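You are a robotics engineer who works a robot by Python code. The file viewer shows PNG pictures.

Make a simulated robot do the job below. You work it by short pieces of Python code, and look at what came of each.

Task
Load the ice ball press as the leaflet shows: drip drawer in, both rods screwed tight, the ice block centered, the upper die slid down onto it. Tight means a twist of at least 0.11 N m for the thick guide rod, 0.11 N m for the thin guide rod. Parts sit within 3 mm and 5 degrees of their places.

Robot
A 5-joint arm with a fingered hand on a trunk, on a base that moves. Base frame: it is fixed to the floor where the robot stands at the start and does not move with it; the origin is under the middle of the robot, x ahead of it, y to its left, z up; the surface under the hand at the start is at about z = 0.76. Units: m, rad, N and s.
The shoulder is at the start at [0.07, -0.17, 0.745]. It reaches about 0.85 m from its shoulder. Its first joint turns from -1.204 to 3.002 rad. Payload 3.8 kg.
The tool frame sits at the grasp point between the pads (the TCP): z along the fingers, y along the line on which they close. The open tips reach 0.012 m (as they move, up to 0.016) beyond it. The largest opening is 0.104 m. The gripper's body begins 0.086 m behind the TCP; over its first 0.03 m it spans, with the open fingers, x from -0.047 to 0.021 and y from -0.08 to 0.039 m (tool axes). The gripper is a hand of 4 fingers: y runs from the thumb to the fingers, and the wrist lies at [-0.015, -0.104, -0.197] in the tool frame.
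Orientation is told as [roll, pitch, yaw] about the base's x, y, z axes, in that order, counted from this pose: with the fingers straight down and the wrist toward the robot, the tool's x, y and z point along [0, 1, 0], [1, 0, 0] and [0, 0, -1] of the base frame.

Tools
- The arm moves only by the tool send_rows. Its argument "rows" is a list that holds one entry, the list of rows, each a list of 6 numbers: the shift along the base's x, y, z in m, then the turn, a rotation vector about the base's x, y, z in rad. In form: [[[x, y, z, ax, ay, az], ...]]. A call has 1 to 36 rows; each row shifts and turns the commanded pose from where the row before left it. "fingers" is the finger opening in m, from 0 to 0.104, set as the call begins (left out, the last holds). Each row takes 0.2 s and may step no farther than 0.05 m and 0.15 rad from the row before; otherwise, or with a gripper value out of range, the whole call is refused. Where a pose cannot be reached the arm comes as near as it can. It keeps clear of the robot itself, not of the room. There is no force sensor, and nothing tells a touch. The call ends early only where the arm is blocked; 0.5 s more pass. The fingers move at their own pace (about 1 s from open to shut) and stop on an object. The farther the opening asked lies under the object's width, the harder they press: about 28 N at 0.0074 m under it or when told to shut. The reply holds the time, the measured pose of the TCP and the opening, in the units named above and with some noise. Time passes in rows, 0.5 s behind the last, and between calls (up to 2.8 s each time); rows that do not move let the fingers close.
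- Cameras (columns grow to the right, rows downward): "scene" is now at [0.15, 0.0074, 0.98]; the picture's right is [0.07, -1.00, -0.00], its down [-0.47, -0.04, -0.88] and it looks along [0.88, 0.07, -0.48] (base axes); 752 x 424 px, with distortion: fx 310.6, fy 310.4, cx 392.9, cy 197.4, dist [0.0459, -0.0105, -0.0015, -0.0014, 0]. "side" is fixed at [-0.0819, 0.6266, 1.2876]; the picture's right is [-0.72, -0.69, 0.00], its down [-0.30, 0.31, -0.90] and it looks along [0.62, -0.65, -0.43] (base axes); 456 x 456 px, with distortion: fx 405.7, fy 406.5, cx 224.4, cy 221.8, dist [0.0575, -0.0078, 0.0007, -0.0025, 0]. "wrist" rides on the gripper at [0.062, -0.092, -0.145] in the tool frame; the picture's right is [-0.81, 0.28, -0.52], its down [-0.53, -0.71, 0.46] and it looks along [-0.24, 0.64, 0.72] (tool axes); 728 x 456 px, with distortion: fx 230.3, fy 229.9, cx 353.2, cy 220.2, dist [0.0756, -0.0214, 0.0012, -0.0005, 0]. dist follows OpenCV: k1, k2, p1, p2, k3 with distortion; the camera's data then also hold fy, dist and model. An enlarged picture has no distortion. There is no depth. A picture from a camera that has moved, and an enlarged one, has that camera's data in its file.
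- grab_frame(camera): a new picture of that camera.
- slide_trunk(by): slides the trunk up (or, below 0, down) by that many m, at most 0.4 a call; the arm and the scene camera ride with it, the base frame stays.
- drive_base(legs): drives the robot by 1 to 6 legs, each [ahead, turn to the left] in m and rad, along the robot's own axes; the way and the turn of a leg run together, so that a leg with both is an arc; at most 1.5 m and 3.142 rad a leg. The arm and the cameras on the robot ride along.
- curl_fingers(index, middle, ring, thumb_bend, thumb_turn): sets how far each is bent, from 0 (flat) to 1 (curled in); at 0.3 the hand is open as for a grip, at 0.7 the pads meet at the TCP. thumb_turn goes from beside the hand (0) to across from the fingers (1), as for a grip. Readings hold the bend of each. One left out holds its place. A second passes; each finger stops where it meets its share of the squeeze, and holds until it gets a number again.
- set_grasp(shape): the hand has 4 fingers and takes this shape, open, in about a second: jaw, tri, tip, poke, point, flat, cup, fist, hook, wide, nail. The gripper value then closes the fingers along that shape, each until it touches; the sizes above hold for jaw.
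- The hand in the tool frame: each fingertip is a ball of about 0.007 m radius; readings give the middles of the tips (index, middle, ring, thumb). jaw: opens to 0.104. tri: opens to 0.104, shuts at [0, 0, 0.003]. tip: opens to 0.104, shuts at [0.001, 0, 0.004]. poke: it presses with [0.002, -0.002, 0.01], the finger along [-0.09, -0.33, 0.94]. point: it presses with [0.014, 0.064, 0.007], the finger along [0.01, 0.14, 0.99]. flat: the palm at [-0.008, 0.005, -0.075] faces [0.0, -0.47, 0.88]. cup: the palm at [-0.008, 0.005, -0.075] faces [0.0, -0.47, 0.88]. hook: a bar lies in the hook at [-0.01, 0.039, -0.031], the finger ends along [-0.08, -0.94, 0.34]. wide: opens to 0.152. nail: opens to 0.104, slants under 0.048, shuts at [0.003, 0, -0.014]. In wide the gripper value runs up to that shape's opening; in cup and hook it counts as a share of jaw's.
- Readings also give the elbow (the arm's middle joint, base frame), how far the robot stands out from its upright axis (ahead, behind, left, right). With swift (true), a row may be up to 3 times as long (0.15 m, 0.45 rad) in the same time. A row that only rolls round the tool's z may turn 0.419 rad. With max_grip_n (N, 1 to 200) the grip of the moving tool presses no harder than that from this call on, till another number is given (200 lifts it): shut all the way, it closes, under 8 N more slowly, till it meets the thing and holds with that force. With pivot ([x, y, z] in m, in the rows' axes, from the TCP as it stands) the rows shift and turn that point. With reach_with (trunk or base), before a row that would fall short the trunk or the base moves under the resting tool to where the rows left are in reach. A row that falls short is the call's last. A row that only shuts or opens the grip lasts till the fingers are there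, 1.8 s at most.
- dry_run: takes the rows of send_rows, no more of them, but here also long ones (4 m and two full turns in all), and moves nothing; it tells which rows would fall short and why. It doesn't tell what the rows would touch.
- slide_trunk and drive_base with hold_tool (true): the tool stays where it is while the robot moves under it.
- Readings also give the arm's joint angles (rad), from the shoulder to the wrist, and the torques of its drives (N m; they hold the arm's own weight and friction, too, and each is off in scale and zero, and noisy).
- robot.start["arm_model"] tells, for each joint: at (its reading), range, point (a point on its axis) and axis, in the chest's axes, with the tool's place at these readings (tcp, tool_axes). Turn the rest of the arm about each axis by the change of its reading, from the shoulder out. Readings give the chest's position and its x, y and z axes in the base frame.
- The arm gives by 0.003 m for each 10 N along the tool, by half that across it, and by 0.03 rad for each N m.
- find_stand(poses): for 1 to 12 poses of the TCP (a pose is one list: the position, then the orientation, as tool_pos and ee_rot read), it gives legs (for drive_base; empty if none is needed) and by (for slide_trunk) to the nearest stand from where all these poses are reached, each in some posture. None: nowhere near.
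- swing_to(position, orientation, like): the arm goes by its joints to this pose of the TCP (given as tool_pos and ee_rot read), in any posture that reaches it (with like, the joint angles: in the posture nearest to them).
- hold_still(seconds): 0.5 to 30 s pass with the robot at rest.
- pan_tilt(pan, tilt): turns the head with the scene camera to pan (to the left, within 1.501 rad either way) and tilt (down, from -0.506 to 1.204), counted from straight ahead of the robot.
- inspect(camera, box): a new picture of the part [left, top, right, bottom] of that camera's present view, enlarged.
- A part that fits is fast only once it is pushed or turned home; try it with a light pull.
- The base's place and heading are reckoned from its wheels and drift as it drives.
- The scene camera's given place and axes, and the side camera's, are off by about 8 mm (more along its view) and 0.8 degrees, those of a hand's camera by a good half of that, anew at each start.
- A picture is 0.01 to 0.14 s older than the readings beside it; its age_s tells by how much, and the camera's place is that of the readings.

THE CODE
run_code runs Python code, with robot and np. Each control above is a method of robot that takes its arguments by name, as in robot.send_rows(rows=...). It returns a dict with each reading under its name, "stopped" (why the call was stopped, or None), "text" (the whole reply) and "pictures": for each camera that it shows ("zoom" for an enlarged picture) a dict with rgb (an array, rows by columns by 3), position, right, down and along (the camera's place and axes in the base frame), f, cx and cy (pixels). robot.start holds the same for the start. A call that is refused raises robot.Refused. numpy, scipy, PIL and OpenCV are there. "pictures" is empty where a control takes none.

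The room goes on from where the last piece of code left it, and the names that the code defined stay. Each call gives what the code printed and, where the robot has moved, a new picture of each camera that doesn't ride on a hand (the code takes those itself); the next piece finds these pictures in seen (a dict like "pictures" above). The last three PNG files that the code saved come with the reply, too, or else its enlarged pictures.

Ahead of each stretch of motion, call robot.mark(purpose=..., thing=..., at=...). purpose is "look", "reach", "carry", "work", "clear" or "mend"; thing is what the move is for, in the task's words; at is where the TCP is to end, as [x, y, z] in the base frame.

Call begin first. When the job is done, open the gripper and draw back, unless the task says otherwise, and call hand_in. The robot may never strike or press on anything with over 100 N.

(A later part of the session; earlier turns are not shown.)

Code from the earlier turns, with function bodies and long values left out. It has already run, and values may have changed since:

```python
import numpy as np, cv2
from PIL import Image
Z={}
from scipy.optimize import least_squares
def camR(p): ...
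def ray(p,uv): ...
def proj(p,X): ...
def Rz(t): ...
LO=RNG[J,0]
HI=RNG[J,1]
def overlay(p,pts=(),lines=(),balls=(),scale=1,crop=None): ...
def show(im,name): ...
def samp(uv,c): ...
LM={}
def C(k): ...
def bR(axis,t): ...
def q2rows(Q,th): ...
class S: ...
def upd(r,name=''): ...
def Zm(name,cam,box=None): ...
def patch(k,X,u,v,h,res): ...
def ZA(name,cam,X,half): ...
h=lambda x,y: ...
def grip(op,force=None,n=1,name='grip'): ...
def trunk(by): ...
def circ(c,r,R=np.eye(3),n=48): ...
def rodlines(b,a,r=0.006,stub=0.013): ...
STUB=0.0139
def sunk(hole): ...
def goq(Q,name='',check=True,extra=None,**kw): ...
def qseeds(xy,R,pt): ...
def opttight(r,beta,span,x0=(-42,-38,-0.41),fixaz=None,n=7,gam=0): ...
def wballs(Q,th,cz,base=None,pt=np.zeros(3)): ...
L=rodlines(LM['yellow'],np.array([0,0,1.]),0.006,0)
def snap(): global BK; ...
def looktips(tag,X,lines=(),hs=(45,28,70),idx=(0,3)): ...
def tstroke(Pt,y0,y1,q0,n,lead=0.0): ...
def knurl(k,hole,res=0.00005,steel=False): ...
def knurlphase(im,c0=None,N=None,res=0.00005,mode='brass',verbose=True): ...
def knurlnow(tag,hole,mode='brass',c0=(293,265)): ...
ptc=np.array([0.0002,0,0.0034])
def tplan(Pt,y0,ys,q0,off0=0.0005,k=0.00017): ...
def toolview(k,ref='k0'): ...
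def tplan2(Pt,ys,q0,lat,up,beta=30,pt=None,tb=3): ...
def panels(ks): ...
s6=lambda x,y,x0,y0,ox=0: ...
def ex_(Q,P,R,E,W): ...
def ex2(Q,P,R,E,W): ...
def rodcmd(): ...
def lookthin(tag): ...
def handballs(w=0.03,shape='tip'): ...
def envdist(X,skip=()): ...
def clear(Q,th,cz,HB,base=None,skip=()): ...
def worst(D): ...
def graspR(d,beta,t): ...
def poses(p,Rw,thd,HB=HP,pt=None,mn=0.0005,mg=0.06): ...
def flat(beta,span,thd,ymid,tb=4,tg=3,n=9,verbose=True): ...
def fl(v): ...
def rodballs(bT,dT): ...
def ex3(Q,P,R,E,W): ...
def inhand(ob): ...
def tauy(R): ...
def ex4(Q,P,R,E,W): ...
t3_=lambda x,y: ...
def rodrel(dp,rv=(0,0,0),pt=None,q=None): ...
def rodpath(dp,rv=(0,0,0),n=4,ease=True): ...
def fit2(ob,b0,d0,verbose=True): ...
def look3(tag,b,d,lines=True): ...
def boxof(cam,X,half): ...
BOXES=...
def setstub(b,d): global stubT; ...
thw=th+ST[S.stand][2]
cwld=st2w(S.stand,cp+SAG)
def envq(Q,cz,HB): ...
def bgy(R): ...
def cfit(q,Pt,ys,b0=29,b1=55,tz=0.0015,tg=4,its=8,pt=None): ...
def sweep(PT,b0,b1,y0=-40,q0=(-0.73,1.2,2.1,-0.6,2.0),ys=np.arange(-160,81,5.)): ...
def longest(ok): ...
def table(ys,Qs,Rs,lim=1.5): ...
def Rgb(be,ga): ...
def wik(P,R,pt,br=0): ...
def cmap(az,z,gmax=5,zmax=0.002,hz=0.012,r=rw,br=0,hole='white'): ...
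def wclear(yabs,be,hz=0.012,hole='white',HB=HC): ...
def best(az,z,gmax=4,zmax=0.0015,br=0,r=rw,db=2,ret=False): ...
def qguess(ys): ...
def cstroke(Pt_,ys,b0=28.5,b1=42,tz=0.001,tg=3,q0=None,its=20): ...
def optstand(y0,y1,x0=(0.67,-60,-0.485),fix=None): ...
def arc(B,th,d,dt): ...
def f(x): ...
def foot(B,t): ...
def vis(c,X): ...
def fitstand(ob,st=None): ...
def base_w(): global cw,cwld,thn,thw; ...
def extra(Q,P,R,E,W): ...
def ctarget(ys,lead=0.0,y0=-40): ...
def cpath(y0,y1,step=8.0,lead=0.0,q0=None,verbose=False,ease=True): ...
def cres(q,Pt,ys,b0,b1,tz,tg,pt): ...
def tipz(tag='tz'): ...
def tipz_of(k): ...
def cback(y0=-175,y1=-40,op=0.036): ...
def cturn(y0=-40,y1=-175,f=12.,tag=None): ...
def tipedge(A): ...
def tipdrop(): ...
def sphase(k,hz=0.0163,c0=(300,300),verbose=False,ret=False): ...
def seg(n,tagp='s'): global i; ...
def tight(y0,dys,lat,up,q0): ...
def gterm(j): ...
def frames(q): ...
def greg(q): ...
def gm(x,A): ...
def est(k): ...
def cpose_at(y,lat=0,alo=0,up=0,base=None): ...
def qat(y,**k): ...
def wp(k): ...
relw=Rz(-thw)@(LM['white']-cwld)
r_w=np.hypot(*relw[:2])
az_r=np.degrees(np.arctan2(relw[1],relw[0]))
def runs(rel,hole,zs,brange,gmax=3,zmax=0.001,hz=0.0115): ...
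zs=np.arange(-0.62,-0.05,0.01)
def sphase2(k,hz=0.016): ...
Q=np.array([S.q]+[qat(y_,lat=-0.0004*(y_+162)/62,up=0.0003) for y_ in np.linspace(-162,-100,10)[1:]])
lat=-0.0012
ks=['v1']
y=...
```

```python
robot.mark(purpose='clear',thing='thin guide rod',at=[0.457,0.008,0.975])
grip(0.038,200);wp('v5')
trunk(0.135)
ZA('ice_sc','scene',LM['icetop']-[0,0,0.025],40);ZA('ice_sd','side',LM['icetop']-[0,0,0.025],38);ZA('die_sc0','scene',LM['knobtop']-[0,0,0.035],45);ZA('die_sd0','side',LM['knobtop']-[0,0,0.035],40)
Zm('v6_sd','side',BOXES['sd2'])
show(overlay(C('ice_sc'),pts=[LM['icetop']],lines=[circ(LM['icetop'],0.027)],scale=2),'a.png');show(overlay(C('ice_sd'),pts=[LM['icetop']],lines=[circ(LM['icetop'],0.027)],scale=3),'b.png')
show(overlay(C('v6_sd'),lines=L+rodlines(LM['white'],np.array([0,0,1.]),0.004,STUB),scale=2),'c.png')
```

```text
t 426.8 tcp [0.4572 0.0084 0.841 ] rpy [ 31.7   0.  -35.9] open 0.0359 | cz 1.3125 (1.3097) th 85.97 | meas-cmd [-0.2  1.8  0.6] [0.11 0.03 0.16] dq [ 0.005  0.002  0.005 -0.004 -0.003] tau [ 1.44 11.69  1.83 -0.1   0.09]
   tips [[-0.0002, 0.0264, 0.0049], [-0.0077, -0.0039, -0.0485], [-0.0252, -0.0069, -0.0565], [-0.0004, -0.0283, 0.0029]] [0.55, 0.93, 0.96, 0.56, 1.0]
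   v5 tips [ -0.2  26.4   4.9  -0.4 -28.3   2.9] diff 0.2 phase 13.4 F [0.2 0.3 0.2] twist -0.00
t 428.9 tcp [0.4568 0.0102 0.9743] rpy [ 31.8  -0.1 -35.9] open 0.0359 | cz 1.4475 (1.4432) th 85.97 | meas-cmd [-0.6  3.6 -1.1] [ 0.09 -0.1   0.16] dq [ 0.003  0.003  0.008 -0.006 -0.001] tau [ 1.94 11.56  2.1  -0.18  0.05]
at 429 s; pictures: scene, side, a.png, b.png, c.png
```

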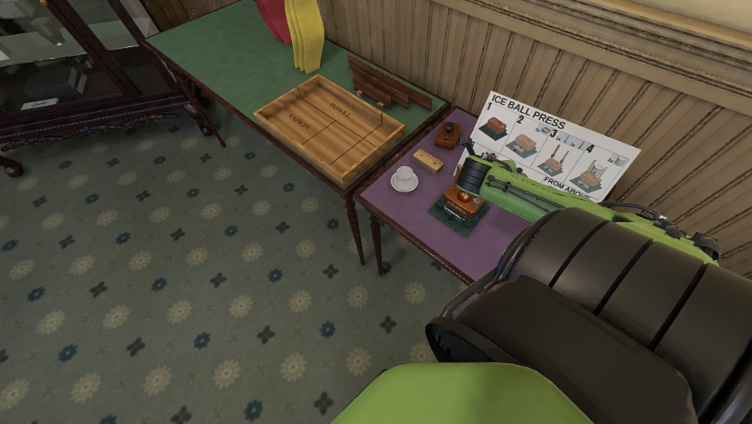

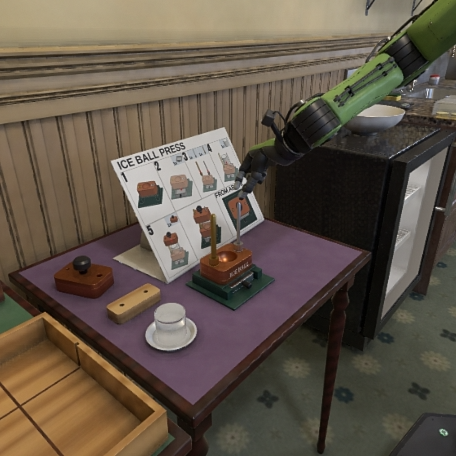

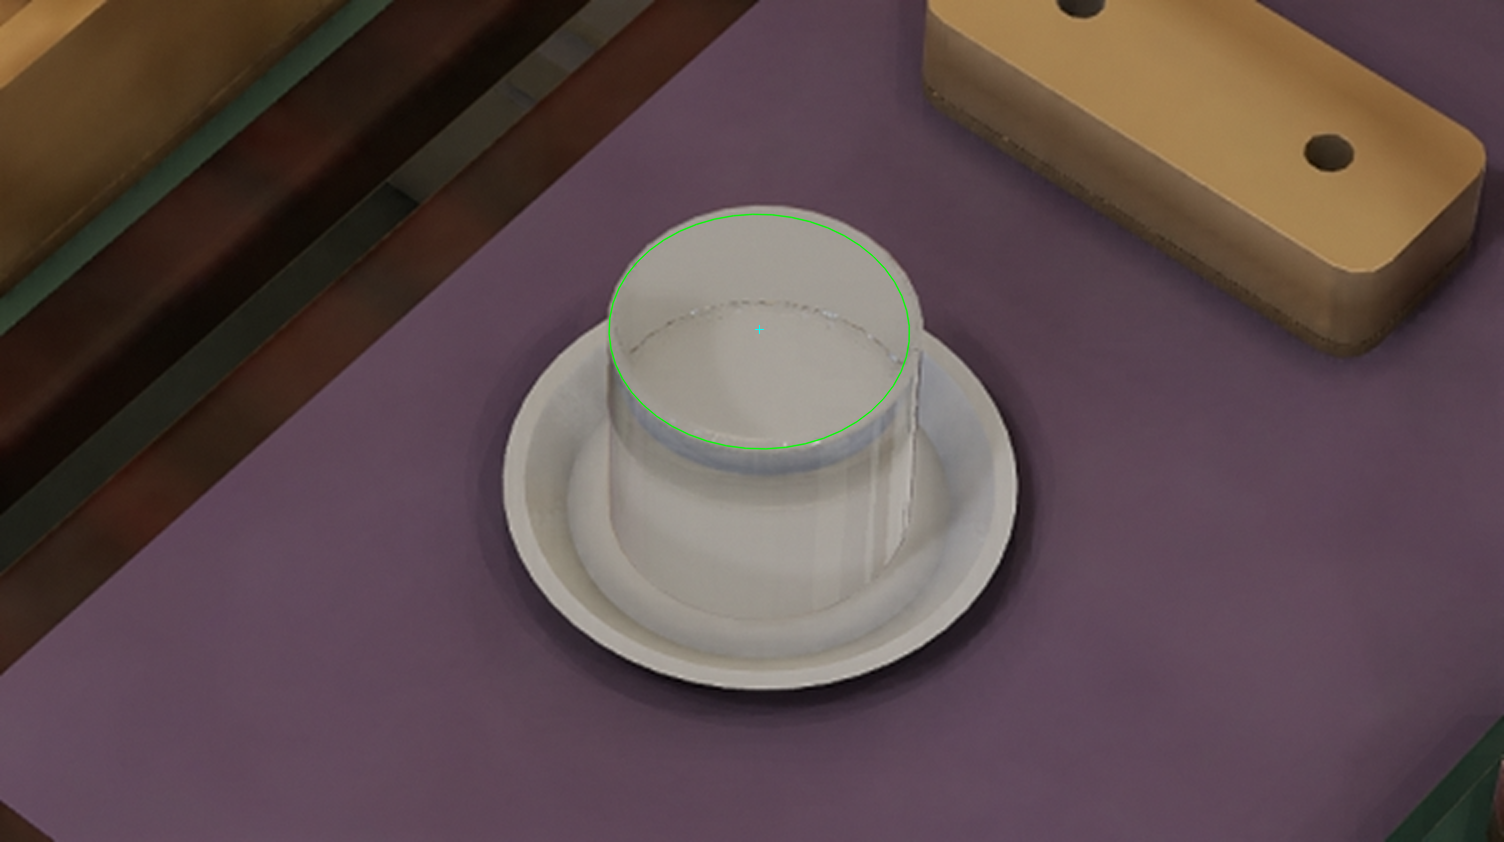

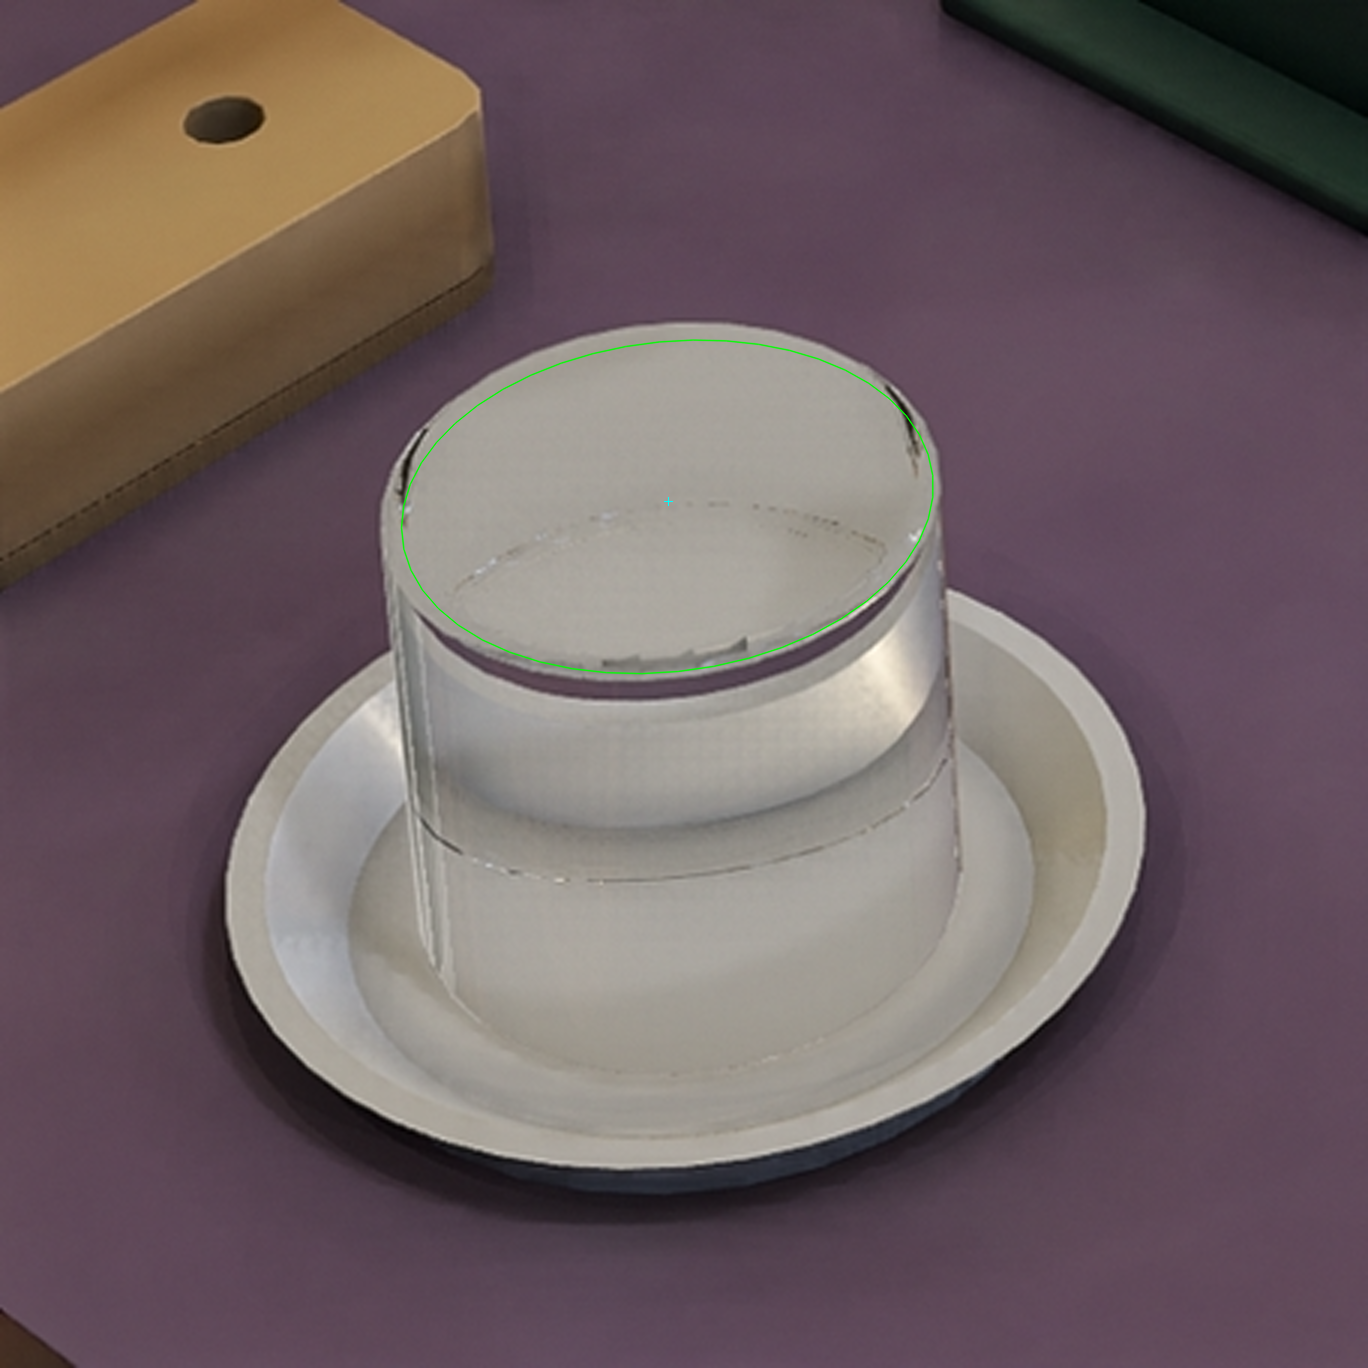

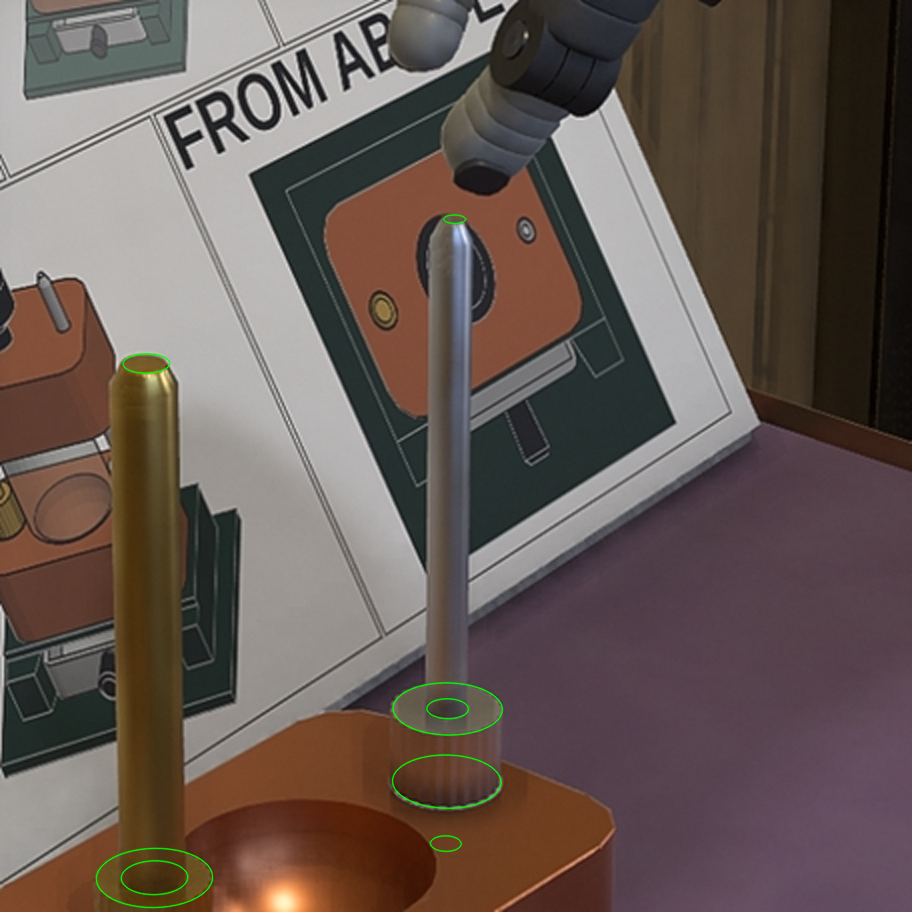

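```python
def cyl_res(v,ob,ch=0.0012):
    x,y,R_,z0,z1=v;out=[]
    for k,uv,kind in ob:
        p=C(k);o,d_=ray(p,uv);mm=1000*((np.array([x,y,z1])-o)@camR(p)[:,2])/p['f']
        if kind=='e':
            n=np.cross(d_,[0,0,1.]);n/=np.linalg.norm(n);out.append((abs((o-[x,y,0])@n)-R_)*1000)
        else:
            cs=[circ([x,y,z1],R_-ch,n=180),circ([x,y,z1-ch],R_,n=180)] if kind=='t' else [circ([x,y,z0],R_-ch,n=180),circ([x,y,z0+ch],R_,n=180)]
            U=np.vstack([proj(p,c) for c in cs]).astype(np.float32);hull=cv2.convexHull(U);out.append(cv2.pointPolygonTest(hull,tuple(map(float,uv)),True)*mm)
    return np.array(out)
ob=[('ice_sc',h(608,350),'e'),('ice_sc',h(923,345),'e'),('ice_sc',h(610,490),'e'),('ice_sc',h(765,206),'t'),('ice_sc',h(762,621),'b'),
    ('ice_sd',t3_(381,530),'e'),('ice_sd',t3_(389,645),'e'),('ice_sd',t3_(942,490),'e'),('ice_sd',t3_(946,580),'e'),('ice_sd',t3_(690,322),'t'),('ice_sd',t3_(650,1076),'b')]
s=least_squares(cyl_res,[0.4072,0.2533,0.028,0.766,0.816],args=(ob,),x_scale=0.001,diff_step=1e-4);print(s.x,s.fun.round(2));ICE=s.x
def icelines(c,R_=None,H=None):
    R_=ICE[2] if R_ is None else R_;H=ICE[4]-ICE[3] if H is None else H;return [circ(c,R_),circ(np.array(c)+[0,0,H],R_)]
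Li=icelines([ICE[0],ICE[1],ICE[3]])
show(overlay(C('ice_sd'),lines=Li+[circ([ICE[0],ICE[1],0.776],0.047)],scale=2),'a.png')
show(overlay(C('die_sc0'),pts=[LM['knobtop'],LM['diebig'],LM['diesmall']],scale=2),'b.png');show(overlay(C('die_sd0'),pts=[LM['knobtop'],LM['diebig'],LM['diesmall']],scale=3),'c.png')
```

```text
[0.4088 0.2529 0.0285 0.7638 0.8172] [ 0.08 -0.18 -0.25  0.15  0.08 -0.03  0.26  0.14  0.05 -0.12 -0.06]
at 429 s; pictures: a.png, b.png, c.png
```

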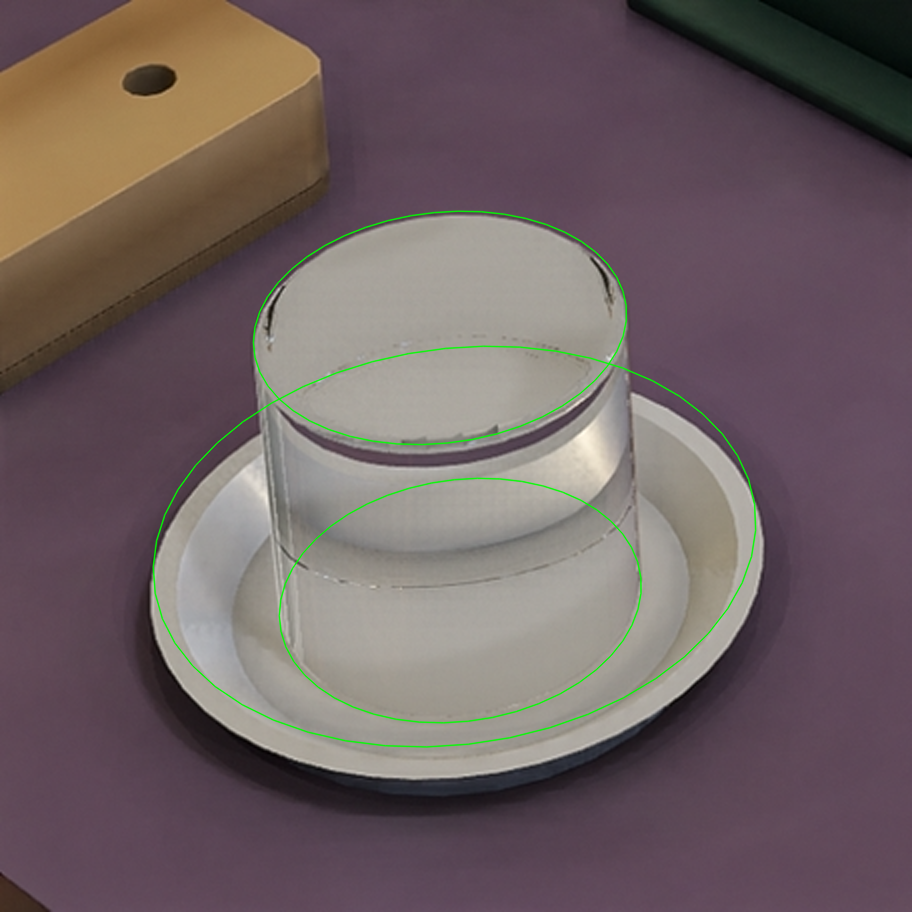

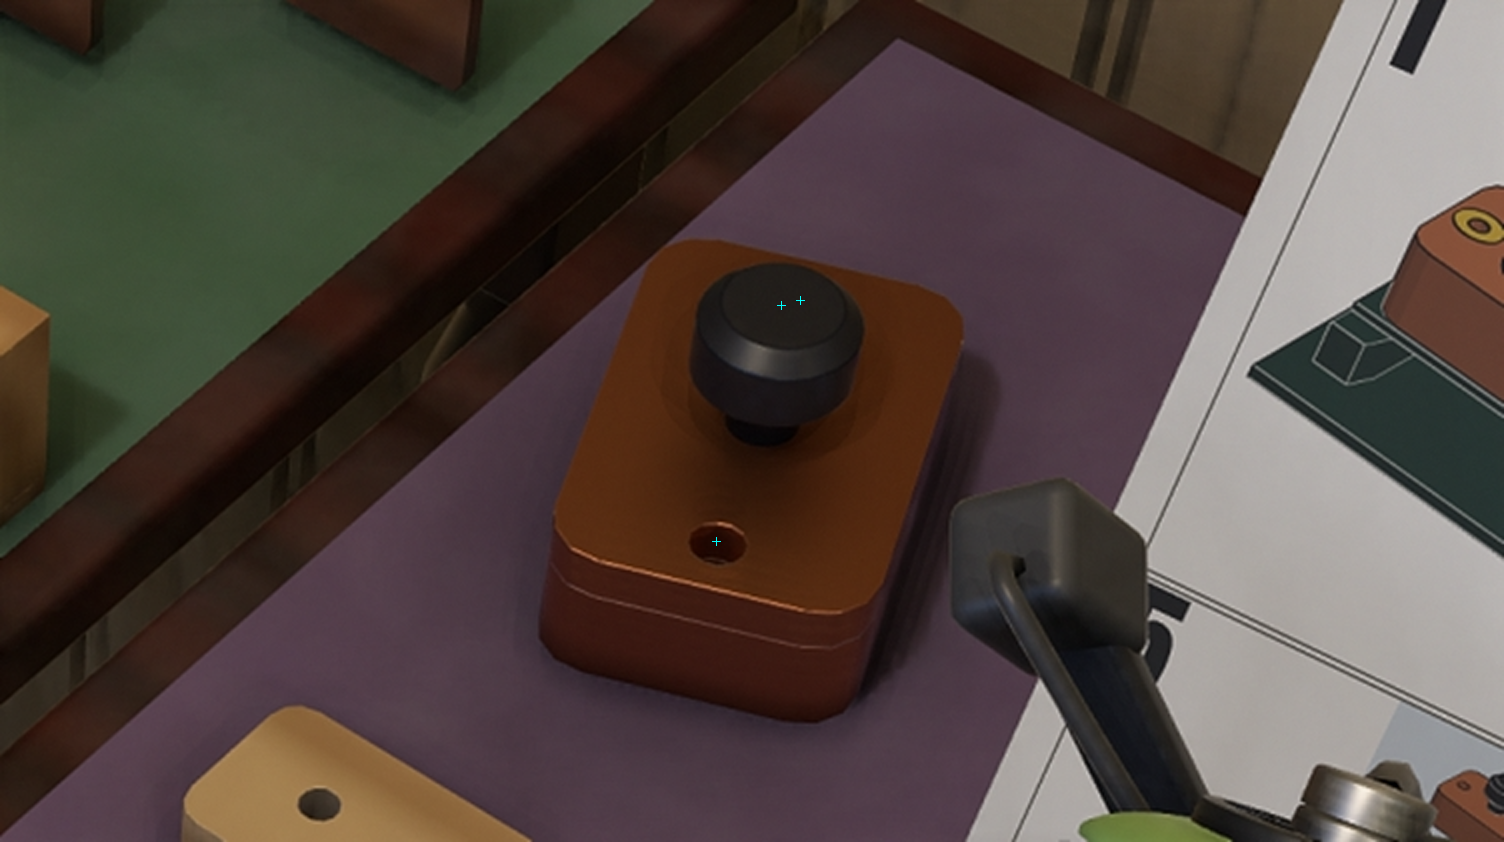

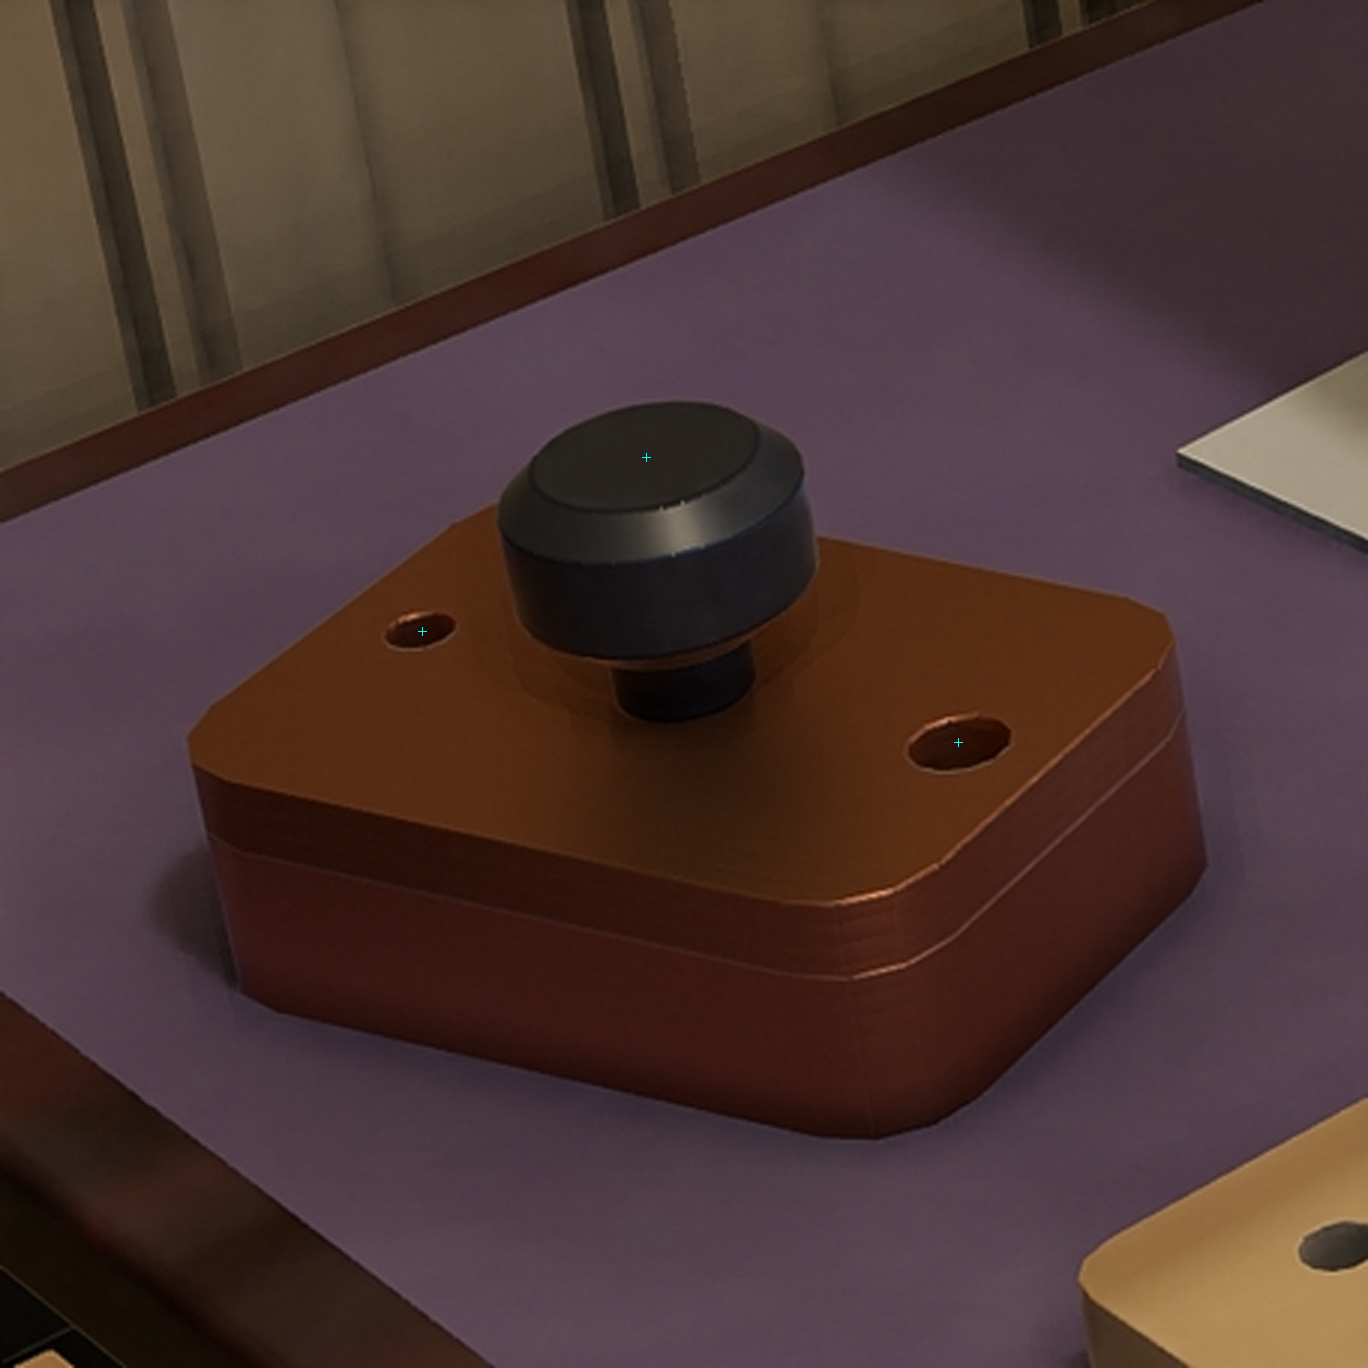

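```python
import inspect as _i
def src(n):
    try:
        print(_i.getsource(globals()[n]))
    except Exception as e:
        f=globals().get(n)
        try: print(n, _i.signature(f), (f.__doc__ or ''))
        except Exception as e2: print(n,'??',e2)
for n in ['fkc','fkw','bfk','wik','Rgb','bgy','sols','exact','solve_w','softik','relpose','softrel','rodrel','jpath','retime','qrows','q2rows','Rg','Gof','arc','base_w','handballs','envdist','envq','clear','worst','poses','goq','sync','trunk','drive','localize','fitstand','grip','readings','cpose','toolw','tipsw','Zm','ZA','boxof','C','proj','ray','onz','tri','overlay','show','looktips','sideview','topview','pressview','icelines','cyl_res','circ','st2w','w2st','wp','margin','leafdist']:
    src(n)
print(S.__dict__ if hasattr(S,'__dict__') else S)
```

```text
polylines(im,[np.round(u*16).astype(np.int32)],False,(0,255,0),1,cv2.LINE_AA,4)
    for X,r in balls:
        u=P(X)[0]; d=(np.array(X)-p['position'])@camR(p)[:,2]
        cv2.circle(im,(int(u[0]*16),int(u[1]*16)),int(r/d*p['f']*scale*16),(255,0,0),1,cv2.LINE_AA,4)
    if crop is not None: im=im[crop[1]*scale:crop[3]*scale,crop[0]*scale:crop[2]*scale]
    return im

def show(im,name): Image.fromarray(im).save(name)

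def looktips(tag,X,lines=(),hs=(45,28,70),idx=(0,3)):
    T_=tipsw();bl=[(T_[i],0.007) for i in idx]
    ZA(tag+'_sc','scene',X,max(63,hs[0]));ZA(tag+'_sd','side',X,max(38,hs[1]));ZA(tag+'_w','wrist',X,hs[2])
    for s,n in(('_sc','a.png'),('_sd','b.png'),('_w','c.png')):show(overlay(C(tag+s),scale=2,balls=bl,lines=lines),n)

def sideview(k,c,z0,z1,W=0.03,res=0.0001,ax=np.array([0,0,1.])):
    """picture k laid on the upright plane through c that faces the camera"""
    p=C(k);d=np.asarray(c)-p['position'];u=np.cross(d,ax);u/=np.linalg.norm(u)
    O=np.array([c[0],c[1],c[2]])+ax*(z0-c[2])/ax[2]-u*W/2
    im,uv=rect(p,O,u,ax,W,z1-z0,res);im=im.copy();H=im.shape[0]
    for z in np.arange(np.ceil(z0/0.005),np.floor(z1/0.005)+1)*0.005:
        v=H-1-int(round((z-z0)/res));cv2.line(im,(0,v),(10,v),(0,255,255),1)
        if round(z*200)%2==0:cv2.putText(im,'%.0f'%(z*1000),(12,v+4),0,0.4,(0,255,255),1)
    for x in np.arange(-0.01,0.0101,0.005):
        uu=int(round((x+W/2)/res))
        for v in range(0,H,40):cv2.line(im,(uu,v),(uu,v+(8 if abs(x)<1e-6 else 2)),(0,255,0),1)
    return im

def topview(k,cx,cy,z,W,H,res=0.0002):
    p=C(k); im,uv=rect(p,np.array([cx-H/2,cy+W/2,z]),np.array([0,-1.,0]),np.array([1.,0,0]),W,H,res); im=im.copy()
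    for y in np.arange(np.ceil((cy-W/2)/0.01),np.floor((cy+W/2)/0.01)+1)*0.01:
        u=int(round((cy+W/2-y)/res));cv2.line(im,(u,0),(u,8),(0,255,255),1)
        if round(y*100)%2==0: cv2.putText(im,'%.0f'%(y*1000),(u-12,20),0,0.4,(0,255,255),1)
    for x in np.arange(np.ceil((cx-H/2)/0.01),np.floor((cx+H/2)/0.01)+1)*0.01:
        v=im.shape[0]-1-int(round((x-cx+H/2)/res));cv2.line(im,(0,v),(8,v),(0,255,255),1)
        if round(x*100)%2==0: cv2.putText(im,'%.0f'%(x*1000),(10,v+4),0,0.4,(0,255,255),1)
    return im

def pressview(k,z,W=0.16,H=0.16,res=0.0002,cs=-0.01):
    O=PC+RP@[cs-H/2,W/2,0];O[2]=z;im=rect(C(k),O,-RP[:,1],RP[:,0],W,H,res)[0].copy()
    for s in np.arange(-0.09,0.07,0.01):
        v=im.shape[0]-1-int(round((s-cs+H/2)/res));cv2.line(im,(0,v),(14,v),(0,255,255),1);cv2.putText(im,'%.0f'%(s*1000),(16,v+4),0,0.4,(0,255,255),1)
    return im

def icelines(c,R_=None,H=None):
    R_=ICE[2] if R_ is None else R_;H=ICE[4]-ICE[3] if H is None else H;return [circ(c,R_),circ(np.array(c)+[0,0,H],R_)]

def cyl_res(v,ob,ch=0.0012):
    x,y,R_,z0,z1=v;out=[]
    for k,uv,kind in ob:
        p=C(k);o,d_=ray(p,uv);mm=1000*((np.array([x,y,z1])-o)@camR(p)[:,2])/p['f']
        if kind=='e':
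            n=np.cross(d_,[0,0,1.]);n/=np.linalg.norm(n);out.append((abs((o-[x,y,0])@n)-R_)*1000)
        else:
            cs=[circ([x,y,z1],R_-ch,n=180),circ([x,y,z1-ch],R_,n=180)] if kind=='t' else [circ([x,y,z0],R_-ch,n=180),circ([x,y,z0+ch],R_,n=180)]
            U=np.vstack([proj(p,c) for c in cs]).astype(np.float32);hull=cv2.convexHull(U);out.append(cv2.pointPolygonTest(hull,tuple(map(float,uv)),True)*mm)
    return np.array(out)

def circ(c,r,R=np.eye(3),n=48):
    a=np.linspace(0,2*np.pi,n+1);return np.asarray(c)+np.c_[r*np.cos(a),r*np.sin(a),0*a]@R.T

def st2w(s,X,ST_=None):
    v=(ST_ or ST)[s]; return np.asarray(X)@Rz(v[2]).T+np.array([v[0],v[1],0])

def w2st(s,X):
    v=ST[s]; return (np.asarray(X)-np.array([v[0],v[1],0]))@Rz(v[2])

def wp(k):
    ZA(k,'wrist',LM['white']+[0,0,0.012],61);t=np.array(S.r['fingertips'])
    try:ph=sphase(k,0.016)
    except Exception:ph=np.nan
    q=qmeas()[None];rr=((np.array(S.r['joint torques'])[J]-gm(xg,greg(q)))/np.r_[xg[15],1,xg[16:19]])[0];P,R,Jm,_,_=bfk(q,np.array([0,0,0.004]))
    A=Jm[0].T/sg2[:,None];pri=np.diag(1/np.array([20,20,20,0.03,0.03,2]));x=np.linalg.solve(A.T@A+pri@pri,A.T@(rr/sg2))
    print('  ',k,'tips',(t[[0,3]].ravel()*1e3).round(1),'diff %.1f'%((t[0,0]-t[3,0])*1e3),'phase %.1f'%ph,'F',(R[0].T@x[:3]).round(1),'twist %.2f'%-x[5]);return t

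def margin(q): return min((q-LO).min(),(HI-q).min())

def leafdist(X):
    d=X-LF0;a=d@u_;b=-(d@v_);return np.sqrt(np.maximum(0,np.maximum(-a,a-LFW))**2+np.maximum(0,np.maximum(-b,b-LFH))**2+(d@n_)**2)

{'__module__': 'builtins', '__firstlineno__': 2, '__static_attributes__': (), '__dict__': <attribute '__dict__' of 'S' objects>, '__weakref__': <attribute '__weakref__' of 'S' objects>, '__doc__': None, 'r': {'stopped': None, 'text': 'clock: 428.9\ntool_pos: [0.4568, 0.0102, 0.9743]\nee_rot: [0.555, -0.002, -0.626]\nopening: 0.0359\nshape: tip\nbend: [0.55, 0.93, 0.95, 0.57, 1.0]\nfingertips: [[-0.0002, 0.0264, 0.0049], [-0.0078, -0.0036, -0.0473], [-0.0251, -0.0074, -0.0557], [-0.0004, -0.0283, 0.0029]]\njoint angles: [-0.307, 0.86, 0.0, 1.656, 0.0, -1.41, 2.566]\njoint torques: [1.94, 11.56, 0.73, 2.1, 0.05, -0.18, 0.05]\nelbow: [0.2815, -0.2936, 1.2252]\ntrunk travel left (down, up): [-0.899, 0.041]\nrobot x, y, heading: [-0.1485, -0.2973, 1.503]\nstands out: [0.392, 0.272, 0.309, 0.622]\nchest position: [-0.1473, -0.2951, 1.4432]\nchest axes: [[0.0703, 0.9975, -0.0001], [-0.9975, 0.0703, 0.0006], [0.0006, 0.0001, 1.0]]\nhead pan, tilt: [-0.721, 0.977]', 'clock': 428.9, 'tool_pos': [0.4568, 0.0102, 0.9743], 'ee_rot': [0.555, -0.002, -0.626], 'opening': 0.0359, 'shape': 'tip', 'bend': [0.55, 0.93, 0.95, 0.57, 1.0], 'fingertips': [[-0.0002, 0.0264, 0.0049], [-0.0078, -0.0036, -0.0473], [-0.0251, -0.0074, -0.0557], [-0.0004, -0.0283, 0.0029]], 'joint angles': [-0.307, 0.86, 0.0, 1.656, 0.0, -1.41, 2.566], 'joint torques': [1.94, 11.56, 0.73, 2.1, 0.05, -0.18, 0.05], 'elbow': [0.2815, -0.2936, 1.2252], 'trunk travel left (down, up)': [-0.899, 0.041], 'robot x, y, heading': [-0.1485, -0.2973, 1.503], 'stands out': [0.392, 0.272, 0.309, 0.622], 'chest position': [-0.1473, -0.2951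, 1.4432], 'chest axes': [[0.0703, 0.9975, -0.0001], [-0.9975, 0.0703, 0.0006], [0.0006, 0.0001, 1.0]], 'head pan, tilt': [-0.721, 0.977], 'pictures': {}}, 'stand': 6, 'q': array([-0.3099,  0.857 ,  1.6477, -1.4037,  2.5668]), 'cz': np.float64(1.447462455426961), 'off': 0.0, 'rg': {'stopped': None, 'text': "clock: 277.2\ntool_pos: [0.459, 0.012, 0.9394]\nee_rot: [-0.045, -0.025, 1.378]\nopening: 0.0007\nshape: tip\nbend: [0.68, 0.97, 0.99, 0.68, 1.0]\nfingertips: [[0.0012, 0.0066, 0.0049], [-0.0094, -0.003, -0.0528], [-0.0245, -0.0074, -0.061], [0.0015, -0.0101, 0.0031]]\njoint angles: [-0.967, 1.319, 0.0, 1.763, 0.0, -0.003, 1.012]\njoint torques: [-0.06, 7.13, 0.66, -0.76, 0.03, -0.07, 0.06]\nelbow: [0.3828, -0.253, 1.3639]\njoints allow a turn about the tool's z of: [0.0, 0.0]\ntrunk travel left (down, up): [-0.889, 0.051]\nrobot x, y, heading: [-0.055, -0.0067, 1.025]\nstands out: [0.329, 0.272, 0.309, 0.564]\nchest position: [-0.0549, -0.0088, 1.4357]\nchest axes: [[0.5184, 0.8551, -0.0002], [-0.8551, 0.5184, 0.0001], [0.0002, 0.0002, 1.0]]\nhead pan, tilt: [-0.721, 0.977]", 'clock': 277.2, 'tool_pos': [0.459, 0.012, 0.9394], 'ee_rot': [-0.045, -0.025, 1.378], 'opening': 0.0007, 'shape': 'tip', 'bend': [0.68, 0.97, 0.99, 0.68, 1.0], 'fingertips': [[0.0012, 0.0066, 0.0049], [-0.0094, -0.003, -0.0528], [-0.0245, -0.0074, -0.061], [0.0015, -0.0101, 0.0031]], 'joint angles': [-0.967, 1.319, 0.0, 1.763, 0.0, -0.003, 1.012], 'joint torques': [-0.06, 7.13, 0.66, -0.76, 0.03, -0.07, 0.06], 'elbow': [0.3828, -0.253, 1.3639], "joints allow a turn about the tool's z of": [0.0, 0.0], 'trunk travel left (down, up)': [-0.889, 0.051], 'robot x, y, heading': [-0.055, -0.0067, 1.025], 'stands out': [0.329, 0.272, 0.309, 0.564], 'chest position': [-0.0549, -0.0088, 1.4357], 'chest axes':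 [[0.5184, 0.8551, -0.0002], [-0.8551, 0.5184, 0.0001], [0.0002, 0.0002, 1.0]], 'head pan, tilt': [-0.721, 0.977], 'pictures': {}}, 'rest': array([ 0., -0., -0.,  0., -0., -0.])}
at 429 s; pictures: none, as the robot has not moved
```

```python
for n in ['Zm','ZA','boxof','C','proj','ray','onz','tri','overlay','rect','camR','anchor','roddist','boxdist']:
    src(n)
print(LM.keys()); print(BOXES)
print(robot.start['text'][:3000] if 'text' in robot.start else robot.start.keys())
for c in ['scene','side','wrist']:
    r=robot.grab_frame(camera=c); Image.fromarray(r['pictures'][c]['rgb']).resize((r['pictures'][c]['rgb'].shape[1]*2,r['pictures'][c]['rgb'].shape[0]*2),Image.LANCZOS).save(c+'.png')
```

```text
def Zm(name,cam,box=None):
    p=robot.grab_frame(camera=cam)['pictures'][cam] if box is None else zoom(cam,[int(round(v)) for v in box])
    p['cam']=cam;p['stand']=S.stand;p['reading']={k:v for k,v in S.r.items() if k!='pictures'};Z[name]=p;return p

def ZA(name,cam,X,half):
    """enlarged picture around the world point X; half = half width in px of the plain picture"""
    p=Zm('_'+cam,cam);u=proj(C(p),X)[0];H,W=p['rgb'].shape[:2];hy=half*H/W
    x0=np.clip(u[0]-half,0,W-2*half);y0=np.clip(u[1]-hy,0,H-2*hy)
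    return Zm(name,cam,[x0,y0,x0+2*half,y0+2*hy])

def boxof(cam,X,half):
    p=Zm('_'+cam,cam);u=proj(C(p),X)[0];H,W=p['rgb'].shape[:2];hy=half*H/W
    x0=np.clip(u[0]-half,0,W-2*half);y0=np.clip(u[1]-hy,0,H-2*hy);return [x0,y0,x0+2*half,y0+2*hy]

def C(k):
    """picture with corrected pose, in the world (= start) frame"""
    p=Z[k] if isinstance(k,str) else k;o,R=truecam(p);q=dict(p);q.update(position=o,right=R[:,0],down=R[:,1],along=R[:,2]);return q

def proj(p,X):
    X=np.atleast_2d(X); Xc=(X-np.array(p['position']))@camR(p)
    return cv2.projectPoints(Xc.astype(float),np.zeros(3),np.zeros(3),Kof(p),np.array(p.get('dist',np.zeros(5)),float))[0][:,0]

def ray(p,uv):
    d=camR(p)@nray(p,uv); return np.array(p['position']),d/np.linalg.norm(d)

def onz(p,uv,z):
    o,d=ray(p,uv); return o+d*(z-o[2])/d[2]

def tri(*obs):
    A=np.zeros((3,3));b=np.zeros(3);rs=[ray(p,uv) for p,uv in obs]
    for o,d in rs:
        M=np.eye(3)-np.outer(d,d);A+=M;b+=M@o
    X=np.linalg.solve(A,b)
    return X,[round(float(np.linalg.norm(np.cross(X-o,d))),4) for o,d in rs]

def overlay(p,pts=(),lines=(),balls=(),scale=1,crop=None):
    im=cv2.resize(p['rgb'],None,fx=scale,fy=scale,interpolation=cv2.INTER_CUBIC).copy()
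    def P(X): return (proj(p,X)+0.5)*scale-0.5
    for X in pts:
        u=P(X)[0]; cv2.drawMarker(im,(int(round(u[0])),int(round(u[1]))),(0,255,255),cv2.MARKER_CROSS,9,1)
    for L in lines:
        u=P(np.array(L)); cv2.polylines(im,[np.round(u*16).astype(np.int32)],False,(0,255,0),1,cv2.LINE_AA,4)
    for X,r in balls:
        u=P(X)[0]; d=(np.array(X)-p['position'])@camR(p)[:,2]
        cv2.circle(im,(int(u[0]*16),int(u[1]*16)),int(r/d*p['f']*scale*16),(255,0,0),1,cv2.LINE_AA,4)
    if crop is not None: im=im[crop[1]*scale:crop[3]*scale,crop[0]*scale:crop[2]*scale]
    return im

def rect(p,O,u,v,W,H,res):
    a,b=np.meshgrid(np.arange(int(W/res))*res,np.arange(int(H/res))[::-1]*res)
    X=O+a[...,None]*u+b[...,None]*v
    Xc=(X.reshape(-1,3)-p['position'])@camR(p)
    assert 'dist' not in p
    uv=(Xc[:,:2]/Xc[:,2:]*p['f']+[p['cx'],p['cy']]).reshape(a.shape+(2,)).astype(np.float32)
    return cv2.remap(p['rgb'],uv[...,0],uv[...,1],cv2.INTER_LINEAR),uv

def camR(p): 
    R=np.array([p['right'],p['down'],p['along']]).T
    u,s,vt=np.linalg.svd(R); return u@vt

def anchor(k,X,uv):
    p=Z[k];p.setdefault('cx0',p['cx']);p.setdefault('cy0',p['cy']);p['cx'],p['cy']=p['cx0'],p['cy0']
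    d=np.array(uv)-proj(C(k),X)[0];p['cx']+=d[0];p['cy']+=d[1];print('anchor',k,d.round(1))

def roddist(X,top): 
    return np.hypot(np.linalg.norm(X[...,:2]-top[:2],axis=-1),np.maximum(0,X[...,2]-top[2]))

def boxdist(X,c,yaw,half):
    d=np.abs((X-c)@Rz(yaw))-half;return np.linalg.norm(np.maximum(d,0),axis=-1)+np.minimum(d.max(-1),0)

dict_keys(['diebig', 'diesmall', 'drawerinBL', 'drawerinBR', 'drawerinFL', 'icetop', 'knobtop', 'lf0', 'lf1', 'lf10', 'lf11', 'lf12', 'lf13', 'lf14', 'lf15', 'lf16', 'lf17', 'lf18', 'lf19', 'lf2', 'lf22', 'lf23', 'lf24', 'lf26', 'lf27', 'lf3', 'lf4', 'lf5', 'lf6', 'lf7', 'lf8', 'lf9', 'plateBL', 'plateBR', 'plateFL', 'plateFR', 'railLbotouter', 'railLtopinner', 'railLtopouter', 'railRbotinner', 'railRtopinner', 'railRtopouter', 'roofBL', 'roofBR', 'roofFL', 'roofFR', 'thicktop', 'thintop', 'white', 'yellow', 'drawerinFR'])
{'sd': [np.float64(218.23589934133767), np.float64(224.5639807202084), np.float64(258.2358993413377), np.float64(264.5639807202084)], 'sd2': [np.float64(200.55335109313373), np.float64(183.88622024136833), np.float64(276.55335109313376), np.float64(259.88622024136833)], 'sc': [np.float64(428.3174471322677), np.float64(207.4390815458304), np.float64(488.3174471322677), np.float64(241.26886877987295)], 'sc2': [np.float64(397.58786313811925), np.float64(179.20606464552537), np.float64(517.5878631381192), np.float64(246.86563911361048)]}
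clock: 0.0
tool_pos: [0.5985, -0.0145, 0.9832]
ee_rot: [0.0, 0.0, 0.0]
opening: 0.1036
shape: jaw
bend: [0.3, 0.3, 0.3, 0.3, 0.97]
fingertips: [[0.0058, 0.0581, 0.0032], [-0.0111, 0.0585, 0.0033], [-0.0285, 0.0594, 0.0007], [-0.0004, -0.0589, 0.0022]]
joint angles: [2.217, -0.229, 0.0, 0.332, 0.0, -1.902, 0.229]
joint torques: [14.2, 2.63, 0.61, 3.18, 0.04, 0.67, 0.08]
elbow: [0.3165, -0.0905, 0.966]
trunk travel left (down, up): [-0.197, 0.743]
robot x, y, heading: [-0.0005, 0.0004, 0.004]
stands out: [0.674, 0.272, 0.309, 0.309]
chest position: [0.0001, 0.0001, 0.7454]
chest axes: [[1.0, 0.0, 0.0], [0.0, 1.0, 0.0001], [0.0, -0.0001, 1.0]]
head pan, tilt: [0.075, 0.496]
at 429 s; pictures: scene.png, side.png, wrist.png
```

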